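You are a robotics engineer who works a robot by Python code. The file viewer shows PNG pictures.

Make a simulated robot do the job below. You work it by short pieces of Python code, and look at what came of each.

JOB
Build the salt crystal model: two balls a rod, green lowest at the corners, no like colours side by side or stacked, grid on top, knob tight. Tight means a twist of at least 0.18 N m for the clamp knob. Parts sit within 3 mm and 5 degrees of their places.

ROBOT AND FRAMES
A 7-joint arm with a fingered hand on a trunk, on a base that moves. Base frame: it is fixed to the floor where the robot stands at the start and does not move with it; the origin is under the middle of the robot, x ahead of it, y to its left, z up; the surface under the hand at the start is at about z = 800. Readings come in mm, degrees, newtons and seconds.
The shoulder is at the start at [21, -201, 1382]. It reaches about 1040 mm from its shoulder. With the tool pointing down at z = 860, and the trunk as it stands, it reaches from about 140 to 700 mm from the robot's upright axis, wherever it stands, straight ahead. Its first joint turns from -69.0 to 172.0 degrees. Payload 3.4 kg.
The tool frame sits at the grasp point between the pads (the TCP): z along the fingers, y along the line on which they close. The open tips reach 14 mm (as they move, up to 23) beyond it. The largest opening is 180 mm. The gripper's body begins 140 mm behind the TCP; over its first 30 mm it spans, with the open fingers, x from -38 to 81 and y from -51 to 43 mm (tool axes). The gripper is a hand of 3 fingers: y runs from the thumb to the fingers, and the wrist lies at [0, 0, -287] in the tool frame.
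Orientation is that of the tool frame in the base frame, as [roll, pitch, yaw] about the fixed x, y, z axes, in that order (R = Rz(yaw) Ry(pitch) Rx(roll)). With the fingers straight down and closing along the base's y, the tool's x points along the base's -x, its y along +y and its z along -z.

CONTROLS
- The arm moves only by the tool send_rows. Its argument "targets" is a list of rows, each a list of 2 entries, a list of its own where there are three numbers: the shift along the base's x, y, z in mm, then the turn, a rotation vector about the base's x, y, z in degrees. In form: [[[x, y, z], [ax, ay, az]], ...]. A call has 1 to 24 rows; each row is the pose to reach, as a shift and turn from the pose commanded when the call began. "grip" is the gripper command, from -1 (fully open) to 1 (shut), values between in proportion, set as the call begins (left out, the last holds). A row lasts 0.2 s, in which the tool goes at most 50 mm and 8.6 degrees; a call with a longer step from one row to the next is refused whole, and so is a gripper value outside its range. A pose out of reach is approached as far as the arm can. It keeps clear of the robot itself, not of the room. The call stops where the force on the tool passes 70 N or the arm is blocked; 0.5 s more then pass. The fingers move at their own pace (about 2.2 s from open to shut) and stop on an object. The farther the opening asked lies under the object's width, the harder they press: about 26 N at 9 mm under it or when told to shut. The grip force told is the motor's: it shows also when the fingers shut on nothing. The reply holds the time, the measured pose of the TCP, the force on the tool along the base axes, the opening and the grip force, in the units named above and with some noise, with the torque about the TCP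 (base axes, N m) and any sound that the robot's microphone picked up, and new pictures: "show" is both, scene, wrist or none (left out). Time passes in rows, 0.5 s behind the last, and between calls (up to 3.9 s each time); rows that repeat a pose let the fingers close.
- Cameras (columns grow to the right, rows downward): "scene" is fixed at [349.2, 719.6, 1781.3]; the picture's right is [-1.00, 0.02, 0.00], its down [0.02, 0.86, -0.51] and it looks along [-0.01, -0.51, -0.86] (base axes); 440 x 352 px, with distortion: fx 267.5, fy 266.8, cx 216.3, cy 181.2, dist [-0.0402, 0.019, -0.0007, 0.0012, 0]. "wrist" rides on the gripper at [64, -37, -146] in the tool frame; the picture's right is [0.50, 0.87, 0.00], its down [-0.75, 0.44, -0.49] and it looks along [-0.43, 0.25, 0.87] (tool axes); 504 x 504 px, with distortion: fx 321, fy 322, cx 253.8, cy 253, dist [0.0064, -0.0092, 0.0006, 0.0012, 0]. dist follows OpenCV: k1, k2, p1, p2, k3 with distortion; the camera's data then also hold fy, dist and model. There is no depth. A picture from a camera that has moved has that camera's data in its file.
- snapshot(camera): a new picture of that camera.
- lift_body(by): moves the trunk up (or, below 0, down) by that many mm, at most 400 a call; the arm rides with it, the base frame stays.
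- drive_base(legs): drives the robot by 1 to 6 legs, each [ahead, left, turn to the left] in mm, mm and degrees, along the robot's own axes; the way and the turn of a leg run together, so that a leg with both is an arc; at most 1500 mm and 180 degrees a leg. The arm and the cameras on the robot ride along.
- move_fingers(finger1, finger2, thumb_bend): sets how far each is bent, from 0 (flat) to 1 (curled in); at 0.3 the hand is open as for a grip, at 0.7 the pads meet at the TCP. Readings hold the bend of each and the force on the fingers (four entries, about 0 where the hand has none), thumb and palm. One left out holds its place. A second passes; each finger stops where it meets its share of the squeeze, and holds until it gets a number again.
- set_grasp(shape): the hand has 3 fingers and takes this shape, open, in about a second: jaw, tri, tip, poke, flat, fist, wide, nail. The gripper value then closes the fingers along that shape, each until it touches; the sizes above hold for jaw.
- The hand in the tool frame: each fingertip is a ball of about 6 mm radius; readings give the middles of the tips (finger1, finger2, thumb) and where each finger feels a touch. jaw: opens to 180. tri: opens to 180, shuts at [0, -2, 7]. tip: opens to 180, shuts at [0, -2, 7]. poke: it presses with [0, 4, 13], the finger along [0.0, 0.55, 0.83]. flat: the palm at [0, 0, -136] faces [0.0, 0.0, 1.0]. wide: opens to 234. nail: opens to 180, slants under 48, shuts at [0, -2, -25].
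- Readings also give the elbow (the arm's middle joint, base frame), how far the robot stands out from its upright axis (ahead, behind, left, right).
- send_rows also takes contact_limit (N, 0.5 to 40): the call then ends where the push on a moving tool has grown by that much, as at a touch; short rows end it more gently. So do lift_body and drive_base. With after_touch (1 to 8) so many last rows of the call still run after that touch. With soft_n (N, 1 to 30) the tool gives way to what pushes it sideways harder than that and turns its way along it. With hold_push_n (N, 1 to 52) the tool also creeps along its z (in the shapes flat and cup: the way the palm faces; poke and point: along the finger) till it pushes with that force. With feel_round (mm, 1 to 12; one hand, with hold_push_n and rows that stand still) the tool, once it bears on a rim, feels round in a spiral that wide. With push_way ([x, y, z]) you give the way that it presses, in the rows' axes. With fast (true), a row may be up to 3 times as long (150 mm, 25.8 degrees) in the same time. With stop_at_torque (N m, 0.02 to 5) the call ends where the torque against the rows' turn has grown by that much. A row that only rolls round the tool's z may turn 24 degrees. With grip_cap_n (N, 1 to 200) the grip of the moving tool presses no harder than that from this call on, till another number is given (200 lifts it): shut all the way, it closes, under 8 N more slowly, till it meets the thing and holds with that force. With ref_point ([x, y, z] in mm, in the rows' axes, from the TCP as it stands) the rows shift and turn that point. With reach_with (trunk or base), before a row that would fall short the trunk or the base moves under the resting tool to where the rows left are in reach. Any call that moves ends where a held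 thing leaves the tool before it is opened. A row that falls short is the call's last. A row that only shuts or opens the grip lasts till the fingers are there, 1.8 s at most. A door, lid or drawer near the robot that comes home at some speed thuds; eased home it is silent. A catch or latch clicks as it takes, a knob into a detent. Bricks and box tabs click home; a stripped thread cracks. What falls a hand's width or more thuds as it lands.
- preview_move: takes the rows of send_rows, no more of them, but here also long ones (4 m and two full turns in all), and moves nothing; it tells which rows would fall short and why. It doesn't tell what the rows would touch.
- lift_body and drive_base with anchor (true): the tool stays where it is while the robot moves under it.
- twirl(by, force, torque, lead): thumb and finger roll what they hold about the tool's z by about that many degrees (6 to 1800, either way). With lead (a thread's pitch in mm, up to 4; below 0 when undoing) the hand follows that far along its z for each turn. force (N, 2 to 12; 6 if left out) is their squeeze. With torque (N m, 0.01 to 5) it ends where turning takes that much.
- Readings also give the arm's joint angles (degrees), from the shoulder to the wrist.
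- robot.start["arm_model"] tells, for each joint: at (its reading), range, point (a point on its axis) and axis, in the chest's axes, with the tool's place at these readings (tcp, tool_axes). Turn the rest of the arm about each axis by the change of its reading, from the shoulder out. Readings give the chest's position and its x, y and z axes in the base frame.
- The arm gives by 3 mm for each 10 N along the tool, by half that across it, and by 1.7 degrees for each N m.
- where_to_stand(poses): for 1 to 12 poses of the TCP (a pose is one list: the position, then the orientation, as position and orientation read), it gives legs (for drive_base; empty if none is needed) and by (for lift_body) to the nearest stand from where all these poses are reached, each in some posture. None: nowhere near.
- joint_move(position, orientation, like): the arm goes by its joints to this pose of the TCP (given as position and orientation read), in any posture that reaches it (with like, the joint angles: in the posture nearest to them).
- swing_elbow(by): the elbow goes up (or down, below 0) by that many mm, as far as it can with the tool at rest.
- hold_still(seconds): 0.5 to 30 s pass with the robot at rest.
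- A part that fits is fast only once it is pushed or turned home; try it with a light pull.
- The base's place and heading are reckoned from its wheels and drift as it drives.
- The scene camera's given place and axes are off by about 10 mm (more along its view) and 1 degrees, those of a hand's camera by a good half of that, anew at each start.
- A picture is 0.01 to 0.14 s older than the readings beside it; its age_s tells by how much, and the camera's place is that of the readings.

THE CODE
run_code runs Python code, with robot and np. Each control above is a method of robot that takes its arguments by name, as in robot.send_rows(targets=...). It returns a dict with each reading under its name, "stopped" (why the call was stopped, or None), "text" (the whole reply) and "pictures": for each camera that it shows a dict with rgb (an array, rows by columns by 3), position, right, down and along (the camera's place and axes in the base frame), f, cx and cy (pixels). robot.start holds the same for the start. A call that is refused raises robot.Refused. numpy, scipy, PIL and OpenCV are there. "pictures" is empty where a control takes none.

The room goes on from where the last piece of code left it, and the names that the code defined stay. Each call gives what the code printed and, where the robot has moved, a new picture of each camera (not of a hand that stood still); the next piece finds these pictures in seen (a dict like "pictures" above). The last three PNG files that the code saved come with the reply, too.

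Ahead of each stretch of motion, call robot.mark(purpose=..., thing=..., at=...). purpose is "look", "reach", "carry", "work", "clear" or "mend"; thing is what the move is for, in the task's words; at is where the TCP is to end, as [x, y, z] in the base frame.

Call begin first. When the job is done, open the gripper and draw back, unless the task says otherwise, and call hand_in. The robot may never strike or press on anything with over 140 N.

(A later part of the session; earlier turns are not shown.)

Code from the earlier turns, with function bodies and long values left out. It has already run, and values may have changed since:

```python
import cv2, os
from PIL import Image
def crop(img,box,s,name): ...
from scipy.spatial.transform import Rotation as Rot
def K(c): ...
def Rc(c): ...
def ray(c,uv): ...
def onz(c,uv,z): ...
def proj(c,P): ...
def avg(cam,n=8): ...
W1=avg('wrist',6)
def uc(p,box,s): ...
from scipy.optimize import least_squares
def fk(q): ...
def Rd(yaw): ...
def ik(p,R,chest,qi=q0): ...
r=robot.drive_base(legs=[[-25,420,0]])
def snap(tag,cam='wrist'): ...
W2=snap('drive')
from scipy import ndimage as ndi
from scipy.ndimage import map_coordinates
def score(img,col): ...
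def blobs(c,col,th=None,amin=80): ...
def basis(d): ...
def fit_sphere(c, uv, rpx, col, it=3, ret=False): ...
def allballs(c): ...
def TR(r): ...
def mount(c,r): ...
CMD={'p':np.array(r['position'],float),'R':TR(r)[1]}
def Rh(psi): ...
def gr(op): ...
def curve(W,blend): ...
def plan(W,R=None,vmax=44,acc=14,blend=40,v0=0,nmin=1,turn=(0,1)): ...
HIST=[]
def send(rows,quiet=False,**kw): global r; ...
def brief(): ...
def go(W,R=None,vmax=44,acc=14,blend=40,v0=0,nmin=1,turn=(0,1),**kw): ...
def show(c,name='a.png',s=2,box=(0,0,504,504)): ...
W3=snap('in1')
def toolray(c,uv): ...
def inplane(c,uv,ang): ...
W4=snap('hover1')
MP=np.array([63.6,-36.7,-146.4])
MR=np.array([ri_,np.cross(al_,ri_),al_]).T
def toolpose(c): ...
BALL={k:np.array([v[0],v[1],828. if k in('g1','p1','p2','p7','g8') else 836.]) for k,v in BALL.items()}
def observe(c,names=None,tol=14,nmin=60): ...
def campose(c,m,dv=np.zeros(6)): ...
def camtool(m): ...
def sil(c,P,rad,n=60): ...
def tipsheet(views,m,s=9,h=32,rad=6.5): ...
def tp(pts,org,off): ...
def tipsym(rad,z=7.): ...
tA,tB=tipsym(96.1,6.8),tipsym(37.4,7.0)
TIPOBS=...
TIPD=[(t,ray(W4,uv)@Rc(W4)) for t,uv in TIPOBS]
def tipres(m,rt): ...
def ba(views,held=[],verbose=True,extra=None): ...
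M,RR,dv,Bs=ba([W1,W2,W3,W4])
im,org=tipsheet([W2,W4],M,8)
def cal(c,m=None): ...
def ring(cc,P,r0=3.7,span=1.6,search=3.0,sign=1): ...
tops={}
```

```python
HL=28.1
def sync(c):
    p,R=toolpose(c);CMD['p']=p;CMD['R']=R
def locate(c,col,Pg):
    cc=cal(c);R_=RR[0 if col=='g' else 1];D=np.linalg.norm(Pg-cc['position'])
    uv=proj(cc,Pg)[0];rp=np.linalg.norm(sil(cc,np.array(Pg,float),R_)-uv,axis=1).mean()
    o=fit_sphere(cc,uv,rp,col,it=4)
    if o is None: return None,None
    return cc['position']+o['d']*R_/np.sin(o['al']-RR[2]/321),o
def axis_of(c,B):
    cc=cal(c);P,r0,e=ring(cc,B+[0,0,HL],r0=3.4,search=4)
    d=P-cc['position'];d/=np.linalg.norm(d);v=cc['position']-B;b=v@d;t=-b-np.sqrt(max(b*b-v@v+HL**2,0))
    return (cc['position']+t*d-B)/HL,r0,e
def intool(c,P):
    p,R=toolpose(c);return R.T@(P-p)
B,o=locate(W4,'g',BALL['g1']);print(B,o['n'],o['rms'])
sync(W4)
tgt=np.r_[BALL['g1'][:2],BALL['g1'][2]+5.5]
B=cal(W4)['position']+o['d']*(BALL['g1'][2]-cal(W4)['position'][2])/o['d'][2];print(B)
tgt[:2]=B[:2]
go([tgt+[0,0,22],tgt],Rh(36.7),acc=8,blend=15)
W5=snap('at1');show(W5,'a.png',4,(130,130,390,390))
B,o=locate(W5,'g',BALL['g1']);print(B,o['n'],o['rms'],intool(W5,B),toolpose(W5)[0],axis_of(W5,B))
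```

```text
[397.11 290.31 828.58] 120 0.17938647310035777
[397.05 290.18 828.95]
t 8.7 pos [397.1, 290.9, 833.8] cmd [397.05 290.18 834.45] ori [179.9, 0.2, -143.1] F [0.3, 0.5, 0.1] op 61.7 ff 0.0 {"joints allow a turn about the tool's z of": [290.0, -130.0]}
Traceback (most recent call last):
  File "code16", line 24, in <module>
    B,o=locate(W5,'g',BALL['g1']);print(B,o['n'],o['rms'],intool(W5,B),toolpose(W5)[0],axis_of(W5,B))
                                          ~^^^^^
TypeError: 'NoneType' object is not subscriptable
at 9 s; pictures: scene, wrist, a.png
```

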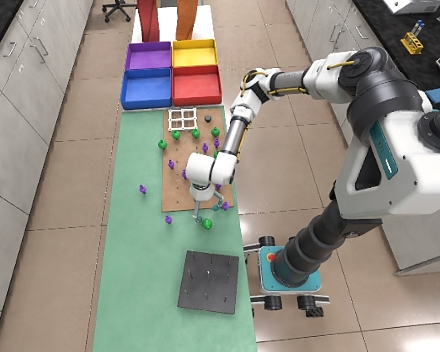

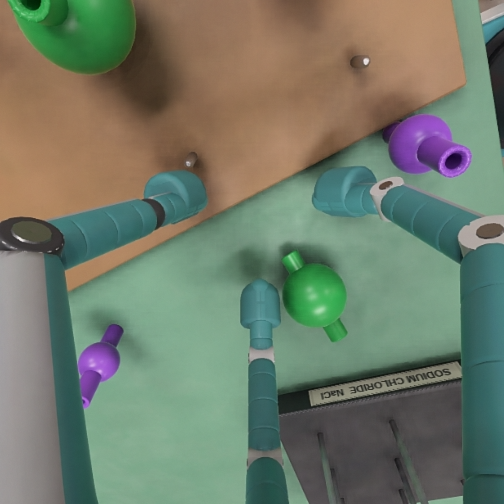

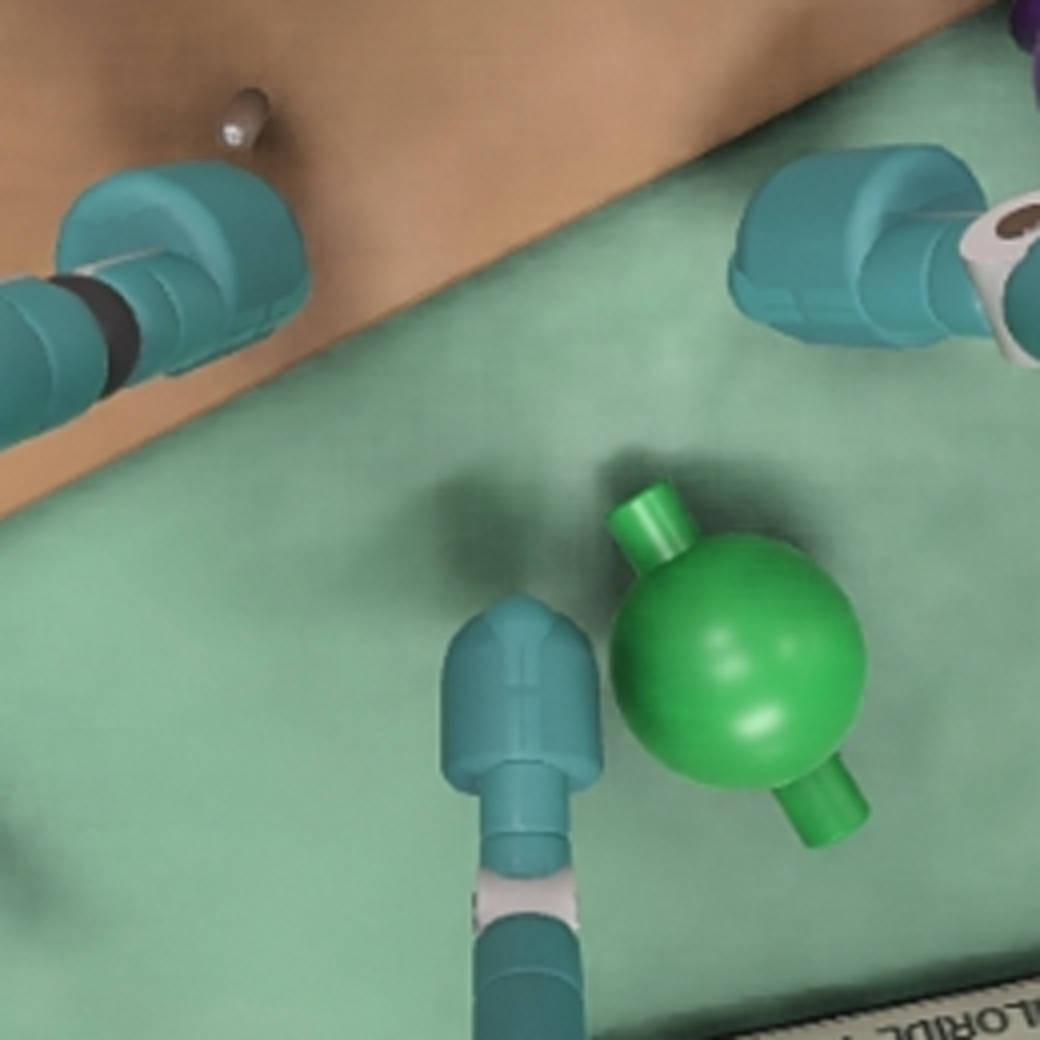

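```python
for h,p,R in HIST: print(h['t'],h['position'],h['joint angles'],h['elbow'],h['robot x, y, heading'],h['chest position'],h['trunk travel left (down, up)'])
print(r['text'])
sv=dict(CMD);sync(W4);print(np.array(plan([tgt+[0,0,22],tgt],Rh(36.7),acc=8,blend=15)).reshape(-1,6));CMD.update(sv)
cc=cal(W5)
o=fit_sphere(cc,(314,295),32,'g');Bl=cc['position']+o['d']*RR[0]/np.sin(o['al']-RR[2]/321);print(Bl,o['n'],o['rms'])
print(onz(cc,uc([(635,500),(840,835)],(130,130),4),Bl[2]))
for k in ['p1','p2']:
    B,o=locate(W5,k[0],BALL[k]);print(k,B,BALL[k],o['n'])
c=snap('still');crop(np.hstack([W4['rgb'],c['rgb']]),(0,0,1008,504),1.6,'a.png')
```

```text
5.5 [411.6, 214.0, 992.0] [51.0, 54.7, -63.7, 131.2, 69.0, -99.3, -44.9] [195.7, -76.3, 1240.5] [-25.0, 422.5, 0.4] [-20.0, 415.4, 1380.9] [-488.0, 55.0]
7.2 [394.3, 287.6, 888.0] [44.6, 44.5, -74.4, 125.0, 53.7, -93.4, -51.4] [211.3, -24.3, 1177.9] [-25.0, 422.5, 0.4] [-21.2, 416.5, 1381.0] [-488.0, 55.0]
8.7 [397.1, 290.9, 833.8] [41.3, 42.8, -76.9, 118.8, 49.2, -87.6, -54.1] [203.3, -17.4, 1160.8] [-25.0, 422.5, 0.4] [-21.3, 416.6, 1381.0] [-488.0, 55.0]
t: 8.7
position: [397.1, 290.9, 833.8]
orientation: [179.9, 0.2, -143.1]
contact_force: [0.3, 0.5, 0.1]
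wrist_torque: [0.02, 0.0, -0.01]
opening: 61.7
finger_force: 0.0
shape: jaw
bend: [0.56, 0.56, 0.56]
finger forces: [0.1, 0.0, 0.1, 0.0, 0.1, 0.0]
fingertips: [[32.2, 19.0, 7.4], [-31.7, 18.8, 7.0], [-0.6, -38.0, 6.8]]
joint angles: [41.3, 42.8, -76.9, 118.8, 49.2, -87.6, -54.1]
elbow: [203.3, -17.4, 1160.8]
joints allow a turn about the tool's z of: [290.0, -130.0]
trunk travel left (down, up): [-488.0, 55.0]
robot x, y, heading: [-25.0, 422.5, 0.4]
stands out: [476.0, 263.0, 260.0, 519.0]
chest position: [-21.3, 416.6, 1381.0]
chest axes: [[1.0, 0.0021, -0.0039], [-0.0021, 1.0, 0.004], [0.0039, -0.004, 1.0]]
[[  0.28   0.36  -4.46   0.03   0.01   0.01]
 [  1.03   1.32 -16.34   0.11   0.05   0.04]
 [  1.81   2.32 -35.7    0.25   0.12   0.09]
 [  1.9    2.44 -47.64   0.33   0.16   0.12]
 [  1.9    2.44 -52.12   0.36   0.17   0.13]]
[384.4  349.25 819.29] 100 0.10117451782703296
[[388.56 315.43 819.29]
 [379.74 392.38 819.29]]
p1 [312.25 279.32 828.37] [312.31 278.87 827.95] 91
p2 [533.63 335.87 829.  ] [533.75 336.   828.16] 88
at 9 s; pictures: a.png
```

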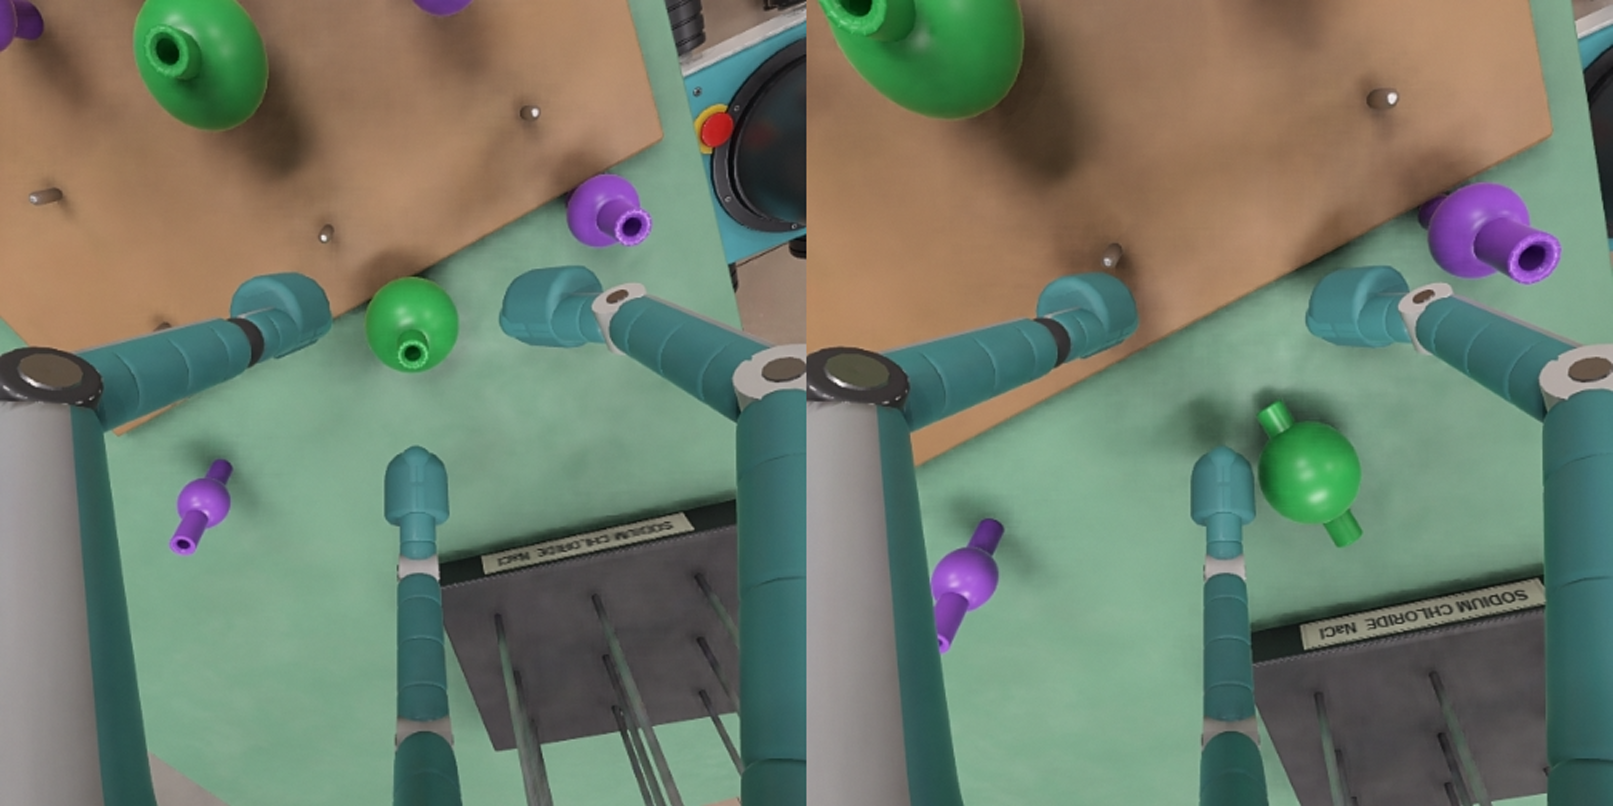

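```python
BALL['g1']=Bl.copy()
AXS={k:np.array([0,0,1.]) for k in BALL};AXS['g1']=np.array([np.sin(1.02)*np.cos(1.68),np.sin(1.02)*np.sin(1.68),np.cos(1.02)])
def hand_pts(op):
    rt=op/2+6.4;rk=69+.5*(rt-37.5);rd=rt+16.5+.1*(37.5-rt);P=[]
    for a in (30,150,-90):
        e=np.array([np.cos(np.radians(a)),np.sin(np.radians(a)),0])
        for (r0,z0,s0),(r1,z1,s1) in [((33,-136,9),(rk,-72,9)),((rk,-72,8),(rd,-25,7)),((rd,-25,7),(rt,7,6.5)),((rt+11,-7,11),(rt+6,2,11))]:
            for t in np.linspace(0,1,8): P.append(np.r_[e*(r0+t*(r1-r0))+[0,0,z0+t*(z1-z0)],s0+t*(s1-s0)])
    for z in (-146,-165,-185,-210,-240):
        for a in np.arange(0,360,30): P.append([36*np.cos(np.radians(a)),36*np.sin(np.radians(a)),z,10])
    P.append([0,0,-146,10]);P.append([68,-40,-158,20])
    return np.array(P,float)
def segd(X,a,b):
    t=np.clip((X-a)@(b-a)/((b-a)@(b-a)),0,1);return np.linalg.norm(X-a-t[:,None]*(b-a),axis=1)
RODS={};EXTRA={}
def clear(p,R,op,skip=(),held=None):
    H=hand_pts(op)
    if held is not None: H=np.vstack([H,held])
    X=H[:,:3]@R.T+p;s=H[:,3];o={}
    for k,B in BALL.items():
        if k in skip: continue
        o[k]=min((np.linalg.norm(X-B,axis=1)-s).min()-RR[0 if k[0]=='g' else 1],(segd(X,B-AXS[k]*24,B+AXS[k]*25)-s).min()-6.5)
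    for k,(a,b) in RODS.items():
        if k not in skip: o[k]=(segd(X,a,b)-s).min()-2.5
    for k,(a,b,rad) in EXTRA.items():
        if k not in skip: o[k]=(segd(X,a,b)-s).min()-rad
    k=min(o,key=o.get);return round(float(o[k]),1),k
def rowclear(rows,op,skip=(),held=None):
    best=(999,None);pp=np.zeros(6)
    for row in rows:
        q=np.r_[row[0],row[1]]
        for t in (.25,.5,.75,1):
            x=pp+t*(q-pp);best=min(best,clear(CMD['p']+x[:3],Rot.from_rotvec(x[3:],degrees=True).as_matrix()@CMD['R'],op,skip,held),key=lambda z:z[0])
        pp=q
    return best
sync(W5)
g=BALL['g2'];print(clear(g+[0,0,5.5],Rh(36.7),62,['g2']))
rows=plan([CMD['p']+[0,0,68],g+[0,0,62]],Rh(36.7),blend=40);print(len(rows),rowclear(rows,62))
robot.mark(purpose="reach",thing="green ball on its peg",at=list(g+[0,0,5.5]))
send(rows)
c=snap('hover2');show(c,'a.png');print(list(observe(c)))
B,o=locate(c,'g',g);print(B,g,o['n'],o['rms'],axis_of(c,B))
```

```text
(6.7, 'g3')
7 (6.9, 'g1')
t 10.5 pos [421.7, 177.7, 899.8] cmd [420.86 178.75 898.75] ori [-179.9, -0.1, -143.2] F [0.3, 0.2, 0.3] op 61.7 ff 0.0 {"joints allow a turn about the tool's z of": [260.0, -110.0]}
['g3', 'g2', 'g1', 'p4', 'p6', 'p2']
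[420.04 178.96 836.41] [420.86 178.75 836.75] 120 0.07997720015980839 (array([-0.  ,  0.01,  1.  ]), np.float64(3.412263683529397), 0.09940987949301103)
at 10 s; pictures: scene, wrist, a.png
```

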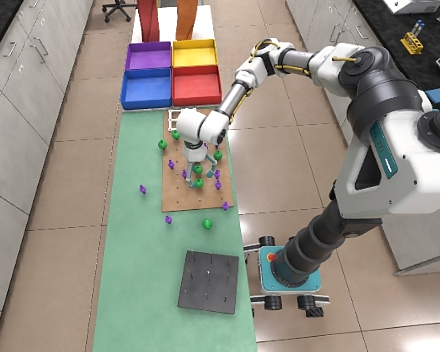

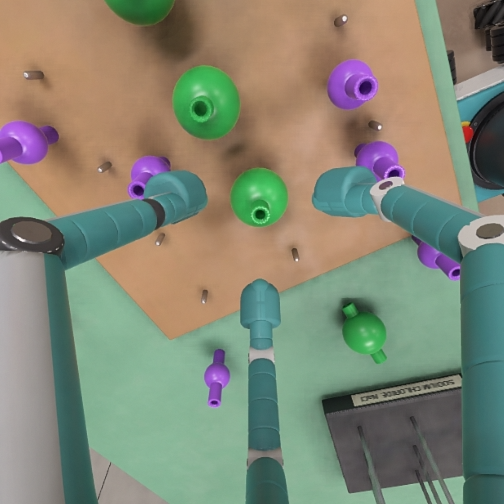

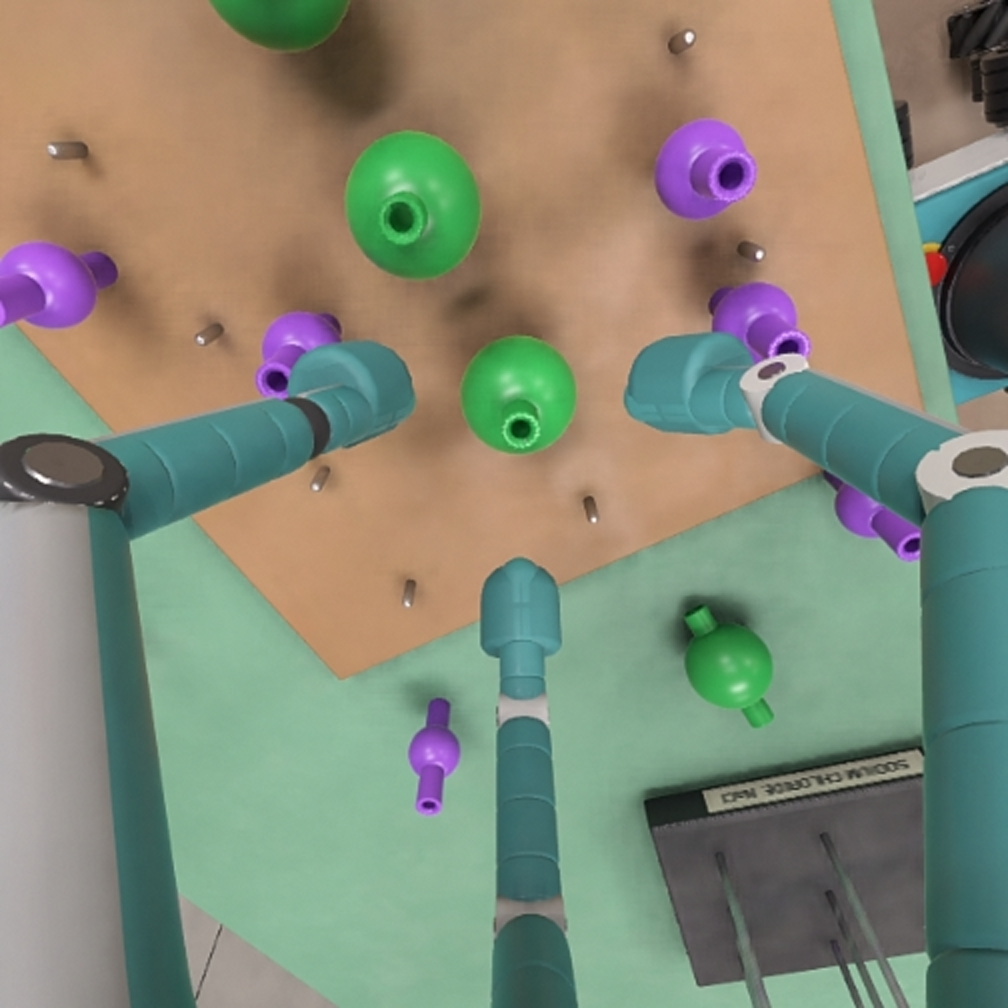

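```python
H2=c;sync(c)
def atz(c,o,z):
    cc=cal(c);return cc['position']+o['d']*(z-cc['position'][2])/o['d'][2]
B=atz(c,o,836.7);tgt=B+[0,0,5.5];print(tgt)
go([tgt+[0,0,30],tgt],Rh(36.7),acc=5,vmax=14,blend=15)
c=snap('at2');show(c,'a.png',4,(130,130,390,390))
B,o=locate(c,'g',B)
if o: print(B,o['n'],o['rms'],intool(c,B),toolpose(c)[0],axis_of(c,B))
```

```text
[420.01 178.86 842.2 ]
t 12.2 pos [421.3, 178.8, 841.7] cmd [420.01 178.86 842.2 ] ori [-179.9, -0.2, -143.2] F [-0.3, 0.3, 0.4] op 61.7 ff 0.0 {"joints allow a turn about the tool's z of": [320.0, -110.0]}
[420.32 179.   837.27] 110 0.09842107332715949 [ 0.06 -0.22  4.6 ] [420.24 179.23 841.87] (array([-0.  ,  0.01,  1.  ]), np.float64(3.1754919546149725), 0.05722184786734689)
at 12 s; pictures: scene, wrist, a.png
```

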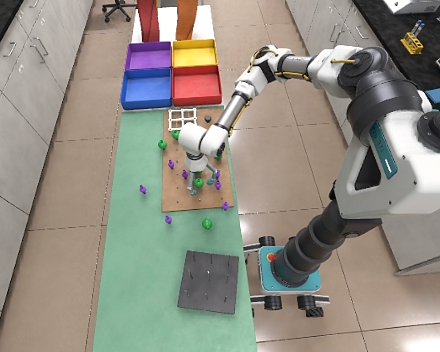

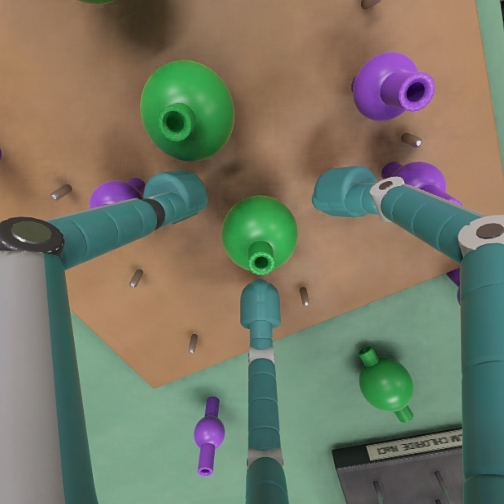

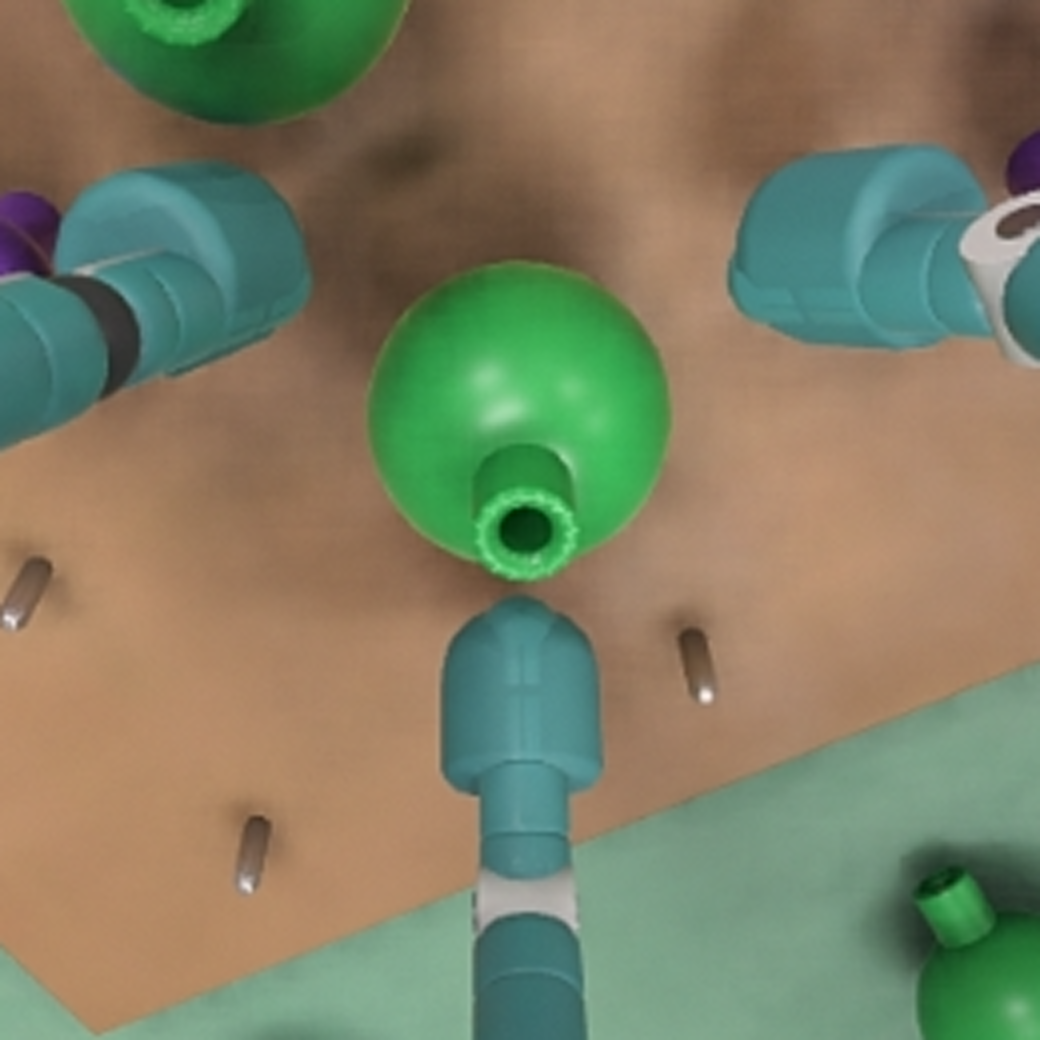

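```python
A2=c;observe(c);sync(c)
Z=[[0,0,0],[0,0,0]]
send([Z],grip=1,grip_cap_n=10);print(r['text'])
c=snap('grip2');show(c,'a.png',4,(130,130,390,390))
B,o=locate(c,'g',B)
if o: print(B,o['n'],o['rms'],intool(c,B),toolpose(c)[0],axis_of(c,B))
```

```text
t 13.8 pos [421.3, 178.8, 841.7] cmd [420.24 179.23 841.87] ori [-179.8, -0.2, -143.2] F [-0.1, -0.5, 0.1] op 35.0 ff 10.0 {'mean force': [-0.09, 0.12, 0.08], 'touch': [[16.9, 9.7, 5.8], [-16.6, 10.5, 6.1], [-0.2, -19.9, 5.5]], "joints allow a turn about the tool's z of": [320.0, -110.0]}
t: 13.8
position: [421.3, 178.8, 841.7]
orientation: [-179.8, -0.2, -143.2]
contact_force: [-0.1, -0.5, 0.1]
mean force: [-0.09, 0.12, 0.08]
wrist_torque: [-0.01, 0.01, 0.03]
opening: 35.0
finger_force: 10.0
shape: jaw
bend: [0.63, 0.63, 0.62]
finger forces: [9.5, 8.9, 0.0, 0.0, 9.4, 0.0]
fingertips: [[19.3, 12.1, 6.8], [-20.0, 10.6, 7.3], [-0.1, -22.8, 7.3]]
touch: [[16.9, 9.7, 5.8], [-16.6, 10.5, 6.1], [-0.2, -19.9, 5.5]]
joint angles: [42.2, 54.8, -73.6, 117.2, 55.2, -81.6, -65.5]
elbow: [170.5, -74.1, 1203.5]
joints allow a turn about the tool's z of: [320.0, -110.0]
trunk travel left (down, up): [-488.0, 55.0]
robot x, y, heading: [-25.0, 422.5, 0.4]
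stands out: [496.0, 263.0, 260.0, 580.0]
chest position: [-19.9, 416.1, 1380.6]
chest axes: [[1.0, 0.0021, -0.0039], [-0.0021, 1.0, 0.0047], [0.0039, -0.0047, 1.0]]
[420.58 178.98 838.57] 104 0.15590688006068545 [-0.17 -0.42  3.33] [420.19 179.23 841.9 ] (array([0.  , 0.02, 1.  ]), np.float64(3.1960761859199023), 0.09601598412248538)
at 14 s; pictures: scene, wrist, a.png
```

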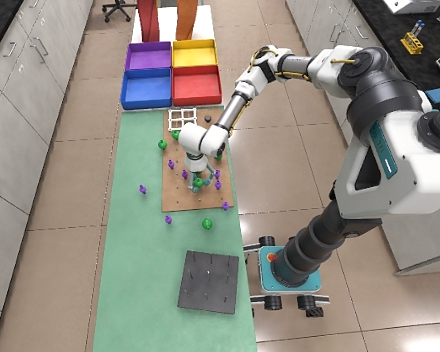

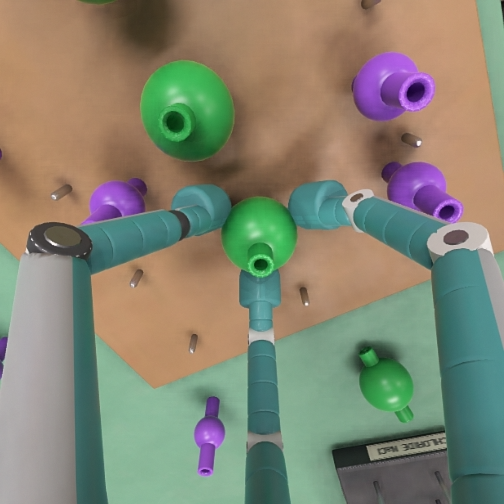

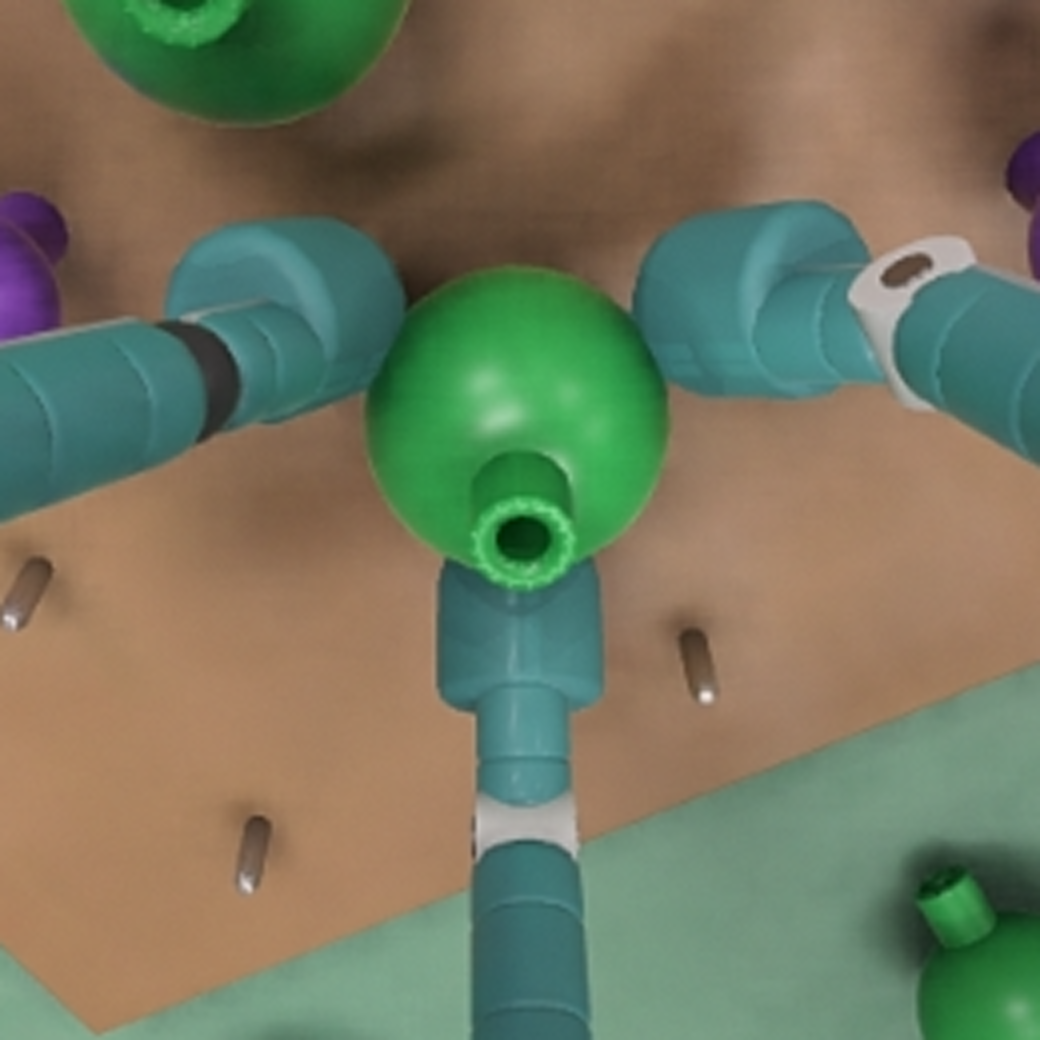

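```python
G2=c
crop(W4['rgb'],(270,310,470,504),5,'a.png')
crop(W5['rgb'],(270,350,470,504),5,'b.png')
crop(H2['rgb'],(310,360,470,504),5,'c.png')
```

```text
at 14 s; pictures: a.png, b.png, c.png
```

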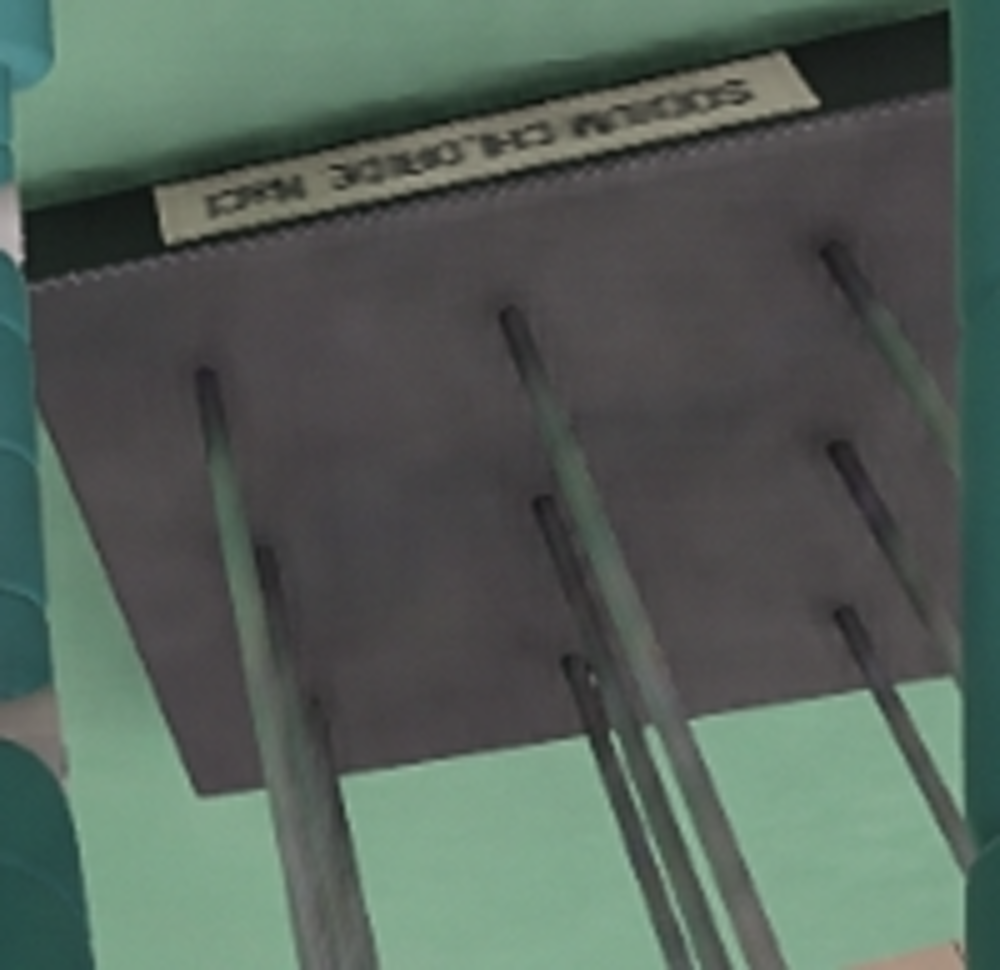

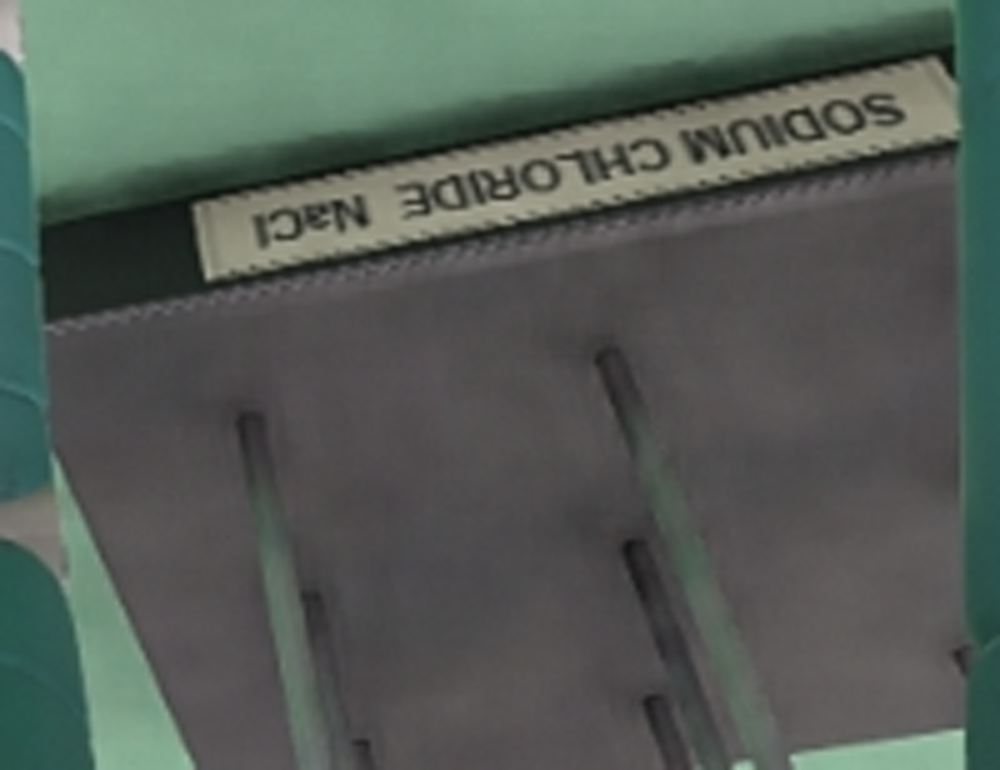

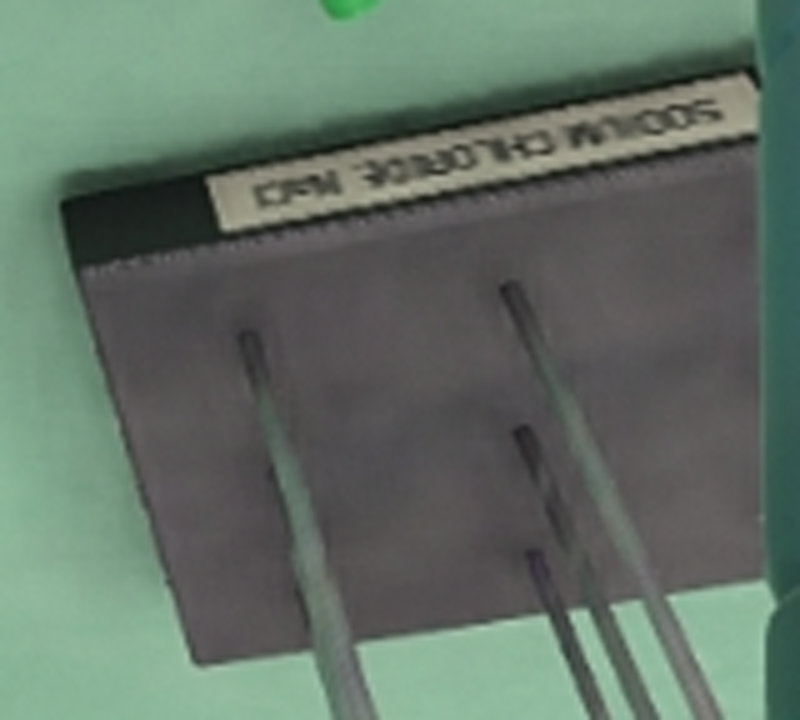

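```python
RO=[]
def addro(c,org,s,d,kind):
    for ij,p in d.items(): RO.append((c,ij,kind,uc([p],org,s)[0]))
addro(W4,(270,310),5,{(1,-1):(205,373),(0,-1):(509,313),(-1,-1):(831,248),(1,0):(263,551),(0,0):(542,501),(-1,0):(839,447),(0,1):(572,660),(-1,1):(844,611)},0)
addro(W5,(270,350),5,{(1,-1):(250,418),(0,-1):(607,355),(1,0):(311,597),(0,0):(634,545),(1,1):(358,744),(0,1):(654,700)},0)
addro(H2,(310,360),5,{(1,-1):(248,335),(0,-1):(510,288),(0,0):(524,431),(0,1):(535,553)},0)
addro(W3,(320,260),5,{(1,-1):(238,382),(0,-1):(463,297),(0,0):(521,444),(0,1):(573,578)},0)
addro(W3,(320,260),5,{(1,-1):(449,868),(1,0):(528,1014),(1,1):(593,1141)},1)
def rodp(x,ij,kind):
    a=np.radians(x[2]);return np.array([x[0]+x[3]*(ij[0]*np.cos(a)-ij[1]*np.sin(a)),x[1]+x[3]*(ij[0]*np.sin(a)+ij[1]*np.cos(a)),x[4] if kind==0 else (x[5] if ij!=(0,0) else x[6])])
def fr(x): return np.r_[np.concatenate([proj(cal(c),rodp(x,ij,k))[0]-uv for c,ij,k,uv in RO]),(x[6]-x[5]-5)*.01]
s=least_squares(fr,[375,555,-8,58,820,945,950]);GX=s.x;print(GX,np.abs(s.fun).max(),s.fun.std())
IJ=[(i,j) for j in (-1,0,1) for i in (-1,0,1)]
for ij in IJ: RODS[ij]=(rodp(GX,ij,0),rodp(GX,ij,1));print(ij,RODS[ij])
```

```text
[373.39 555.31  -6.88  59.76 821.73 955.09 960.09] 1.6221129760915574 0.7227774309168076
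(-1, -1) (array([306.9 , 503.13, 821.73]), array([306.9 , 503.13, 955.09]))
(0, -1) (array([366.24, 495.97, 821.73]), array([366.24, 495.97, 955.09]))
(1, -1) (array([425.57, 488.82, 821.73]), array([425.57, 488.82, 955.09]))
(-1, 0) (array([314.06, 562.46, 821.73]), array([314.06, 562.46, 955.09]))
(0, 0) (array([373.39, 555.31, 821.73]), array([373.39, 555.31, 960.09]))
(1, 0) (array([432.73, 548.15, 821.73]), array([432.73, 548.15, 955.09]))
(-1, 1) (array([321.22, 621.8 , 821.73]), array([321.22, 621.8 , 955.09]))
(0, 1) (array([380.55, 614.64, 821.73]), array([380.55, 614.64, 955.09]))
(1, 1) (array([439.88, 607.49, 821.73]), array([439.88, 607.49, 955.09]))
at 14 s; pictures: none, as the robot has not moved
```

```python
def best_psi(ij,z,op,skip,rng=np.arange(8.1,69,5)):
    out=[]
    for ps in rng:
        out.append((min(clear(np.r_[RODS[ij][0][:2],zz],Rh(ps),op,skip+[ij])[0] for zz in np.arange(z,975,12)),ps))
    return out
for ij in IJ: print(ij,[(int(a),int(b)) for a,b in best_psi(ij,855,50,[])])
sync(G2)
HELD=np.array([[0,0,4,20],[0,0,27,6.5]],float)
rows=plan([CMD['p']+[0,0,100],(428,400,1012),(432,500,1012)],Rh(53.1),blend=[(68,60),50],turn=(.15,1),acc=11);print(len(rows),rowclear(rows,36,['g2'],HELD))
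print(np.array(rows).reshape(-1,6)[:5])
robot.mark(purpose="carry",thing="green ball to a corner rod",at=[440,607,854])
send(rows)
c=snap('way2');show(c,'a.png');K2=c
B,o=locate(c,'g',toolpose(c)[0]+[0,0,-4]);print(intool(c,B),axis_of(c,B),o['n'],o['rms'])
```

```text
(-1, -1) [(7, 8), (8, 13), (11, 18), (15, 23), (13, 28), (9, 33), (4, 38), (0, 43), (-6, 48), (-10, 53), (-6, 58), (0, 63), (4, 68)]
(0, -1) [(4, 8), (0, 13), (-6, 18), (-10, 23), (-6, 28), (0, 33), (4, 38), (0, 43), (-6, 48), (-10, 53), (-6, 58), (0, 63), (4, 68)]
(1, -1) [(4, 8), (0, 13), (-6, 18), (-10, 23), (-6, 28), (0, 33), (4, 38), (0, 43), (-6, 48), (-10, 53), (-6, 58), (0, 63), (4, 68)]
(-1, 0) [(4, 8), (8, 13), (11, 18), (15, 23), (11, 28), (8, 33), (4, 38), (0, 43), (-6, 48), (-10, 53), (-6, 58), (0, 63), (4, 68)]
(0, 0) [(4, 8), (0, 13), (-6, 18), (-10, 23), (-6, 28), (0, 33), (4, 38), (0, 43), (-6, 48), (-10, 53), (-6, 58), (0, 63), (4, 68)]
(1, 0) [(4, 8), (0, 13), (-6, 18), (-10, 23), (-6, 28), (0, 33), (4, 38), (0, 43), (-6, 48), (-10, 53), (-6, 58), (0, 63), (4, 68)]
(-1, 1) [(4, 8), (8, 13), (13, 18), (15, 23), (11, 28), (8, 33), (7, 38), (8, 43), (11, 48), (15, 53), (13, 58), (9, 63), (4, 68)]
(0, 1) [(4, 8), (0, 13), (-6, 18), (-10, 23), (-6, 28), (0, 33), (4, 38), (8, 43), (11, 48), (15, 53), (11, 58), (8, 63), (4, 68)]
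(1, 1) [(4, 8), (0, 13), (-6, 18), (-10, 23), (-6, 28), (0, 33), (4, 38), (8, 43), (13, 48), (15, 53), (11, 58), (8, 63), (7, 68)]
14 (12.6, 'g3')
[[  0.     0.     6.1    0.     0.     0.  ]
 [  0.     0.    22.38   0.     0.     0.  ]
 [  0.04   1.    48.78   0.     0.     0.  ]
 [  0.42  11.84  83.48   0.01   0.     1.07]
 [  1.44  40.77 111.29   0.03   0.01   2.95]]
t 17.1 pos [433.0, 499.7, 1011.5] cmd [ 432.  500. 1012.] ori [179.8, 0.5, -127.3] F [0.6, 0.3, -0.3] op 34.7 ff 9.8 {'touch': [[16.8, 8.1, 6.0], [-16.3, 9.6, 6.4], [0.6, -20.0, 6.1]], "joints allow a turn about the tool's z of": [230.0, -120.0]}
[ 0.27 -0.57  2.58] (array([-0.  ,  0.01,  1.  ]), np.float64(3.1232649924075697), 0.04946203289940174) 103 0.21736139855525363
at 17 s; pictures: scene, wrist, a.png
```

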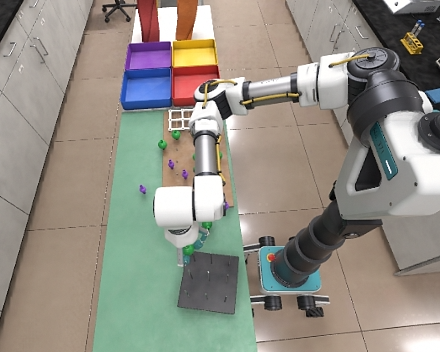

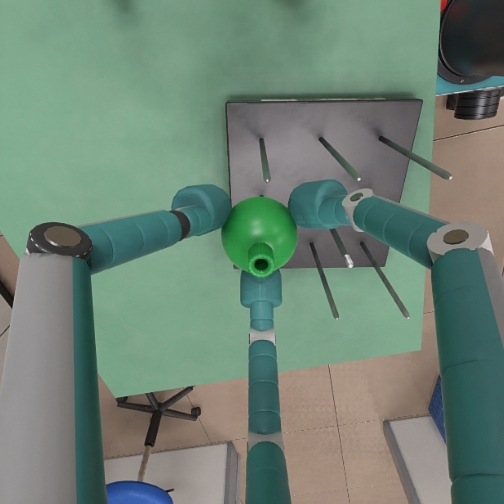

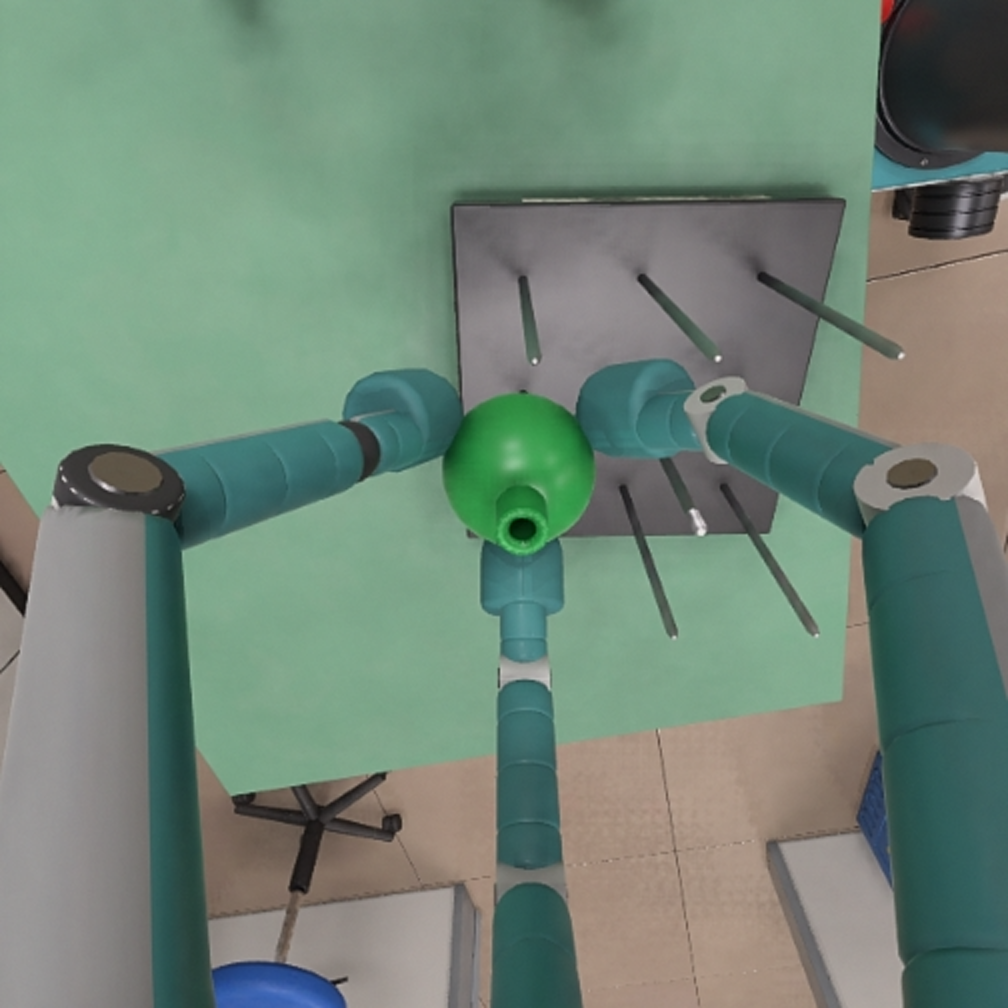

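```python
def overlay(c,box,s,name,pts=None):
    cc=cal(c);x0,y0,x1,y1=box
    im=cv2.resize(np.ascontiguousarray(c['rgb'][y0:y1,x0:x1]),None,fx=s,fy=s,interpolation=cv2.INTER_CUBIC)
    P=[p for ij in RODS for p in RODS[ij]] if pts is None else pts
    for q in (proj(cc,P) if len(P) else []): cv2.circle(im,(int((q[0]-x0+.5)*s),int((q[1]-y0+.5)*s)),2,(255,0,0),-1)
    if name: Image.fromarray(im).save(name)
    return im
overlay(K2,(245,120,465,200),7,'a.png');overlay(K2,(295,220,425,330),9,'b.png')
```

```text
at 17 s; pictures: a.png, b.png
```

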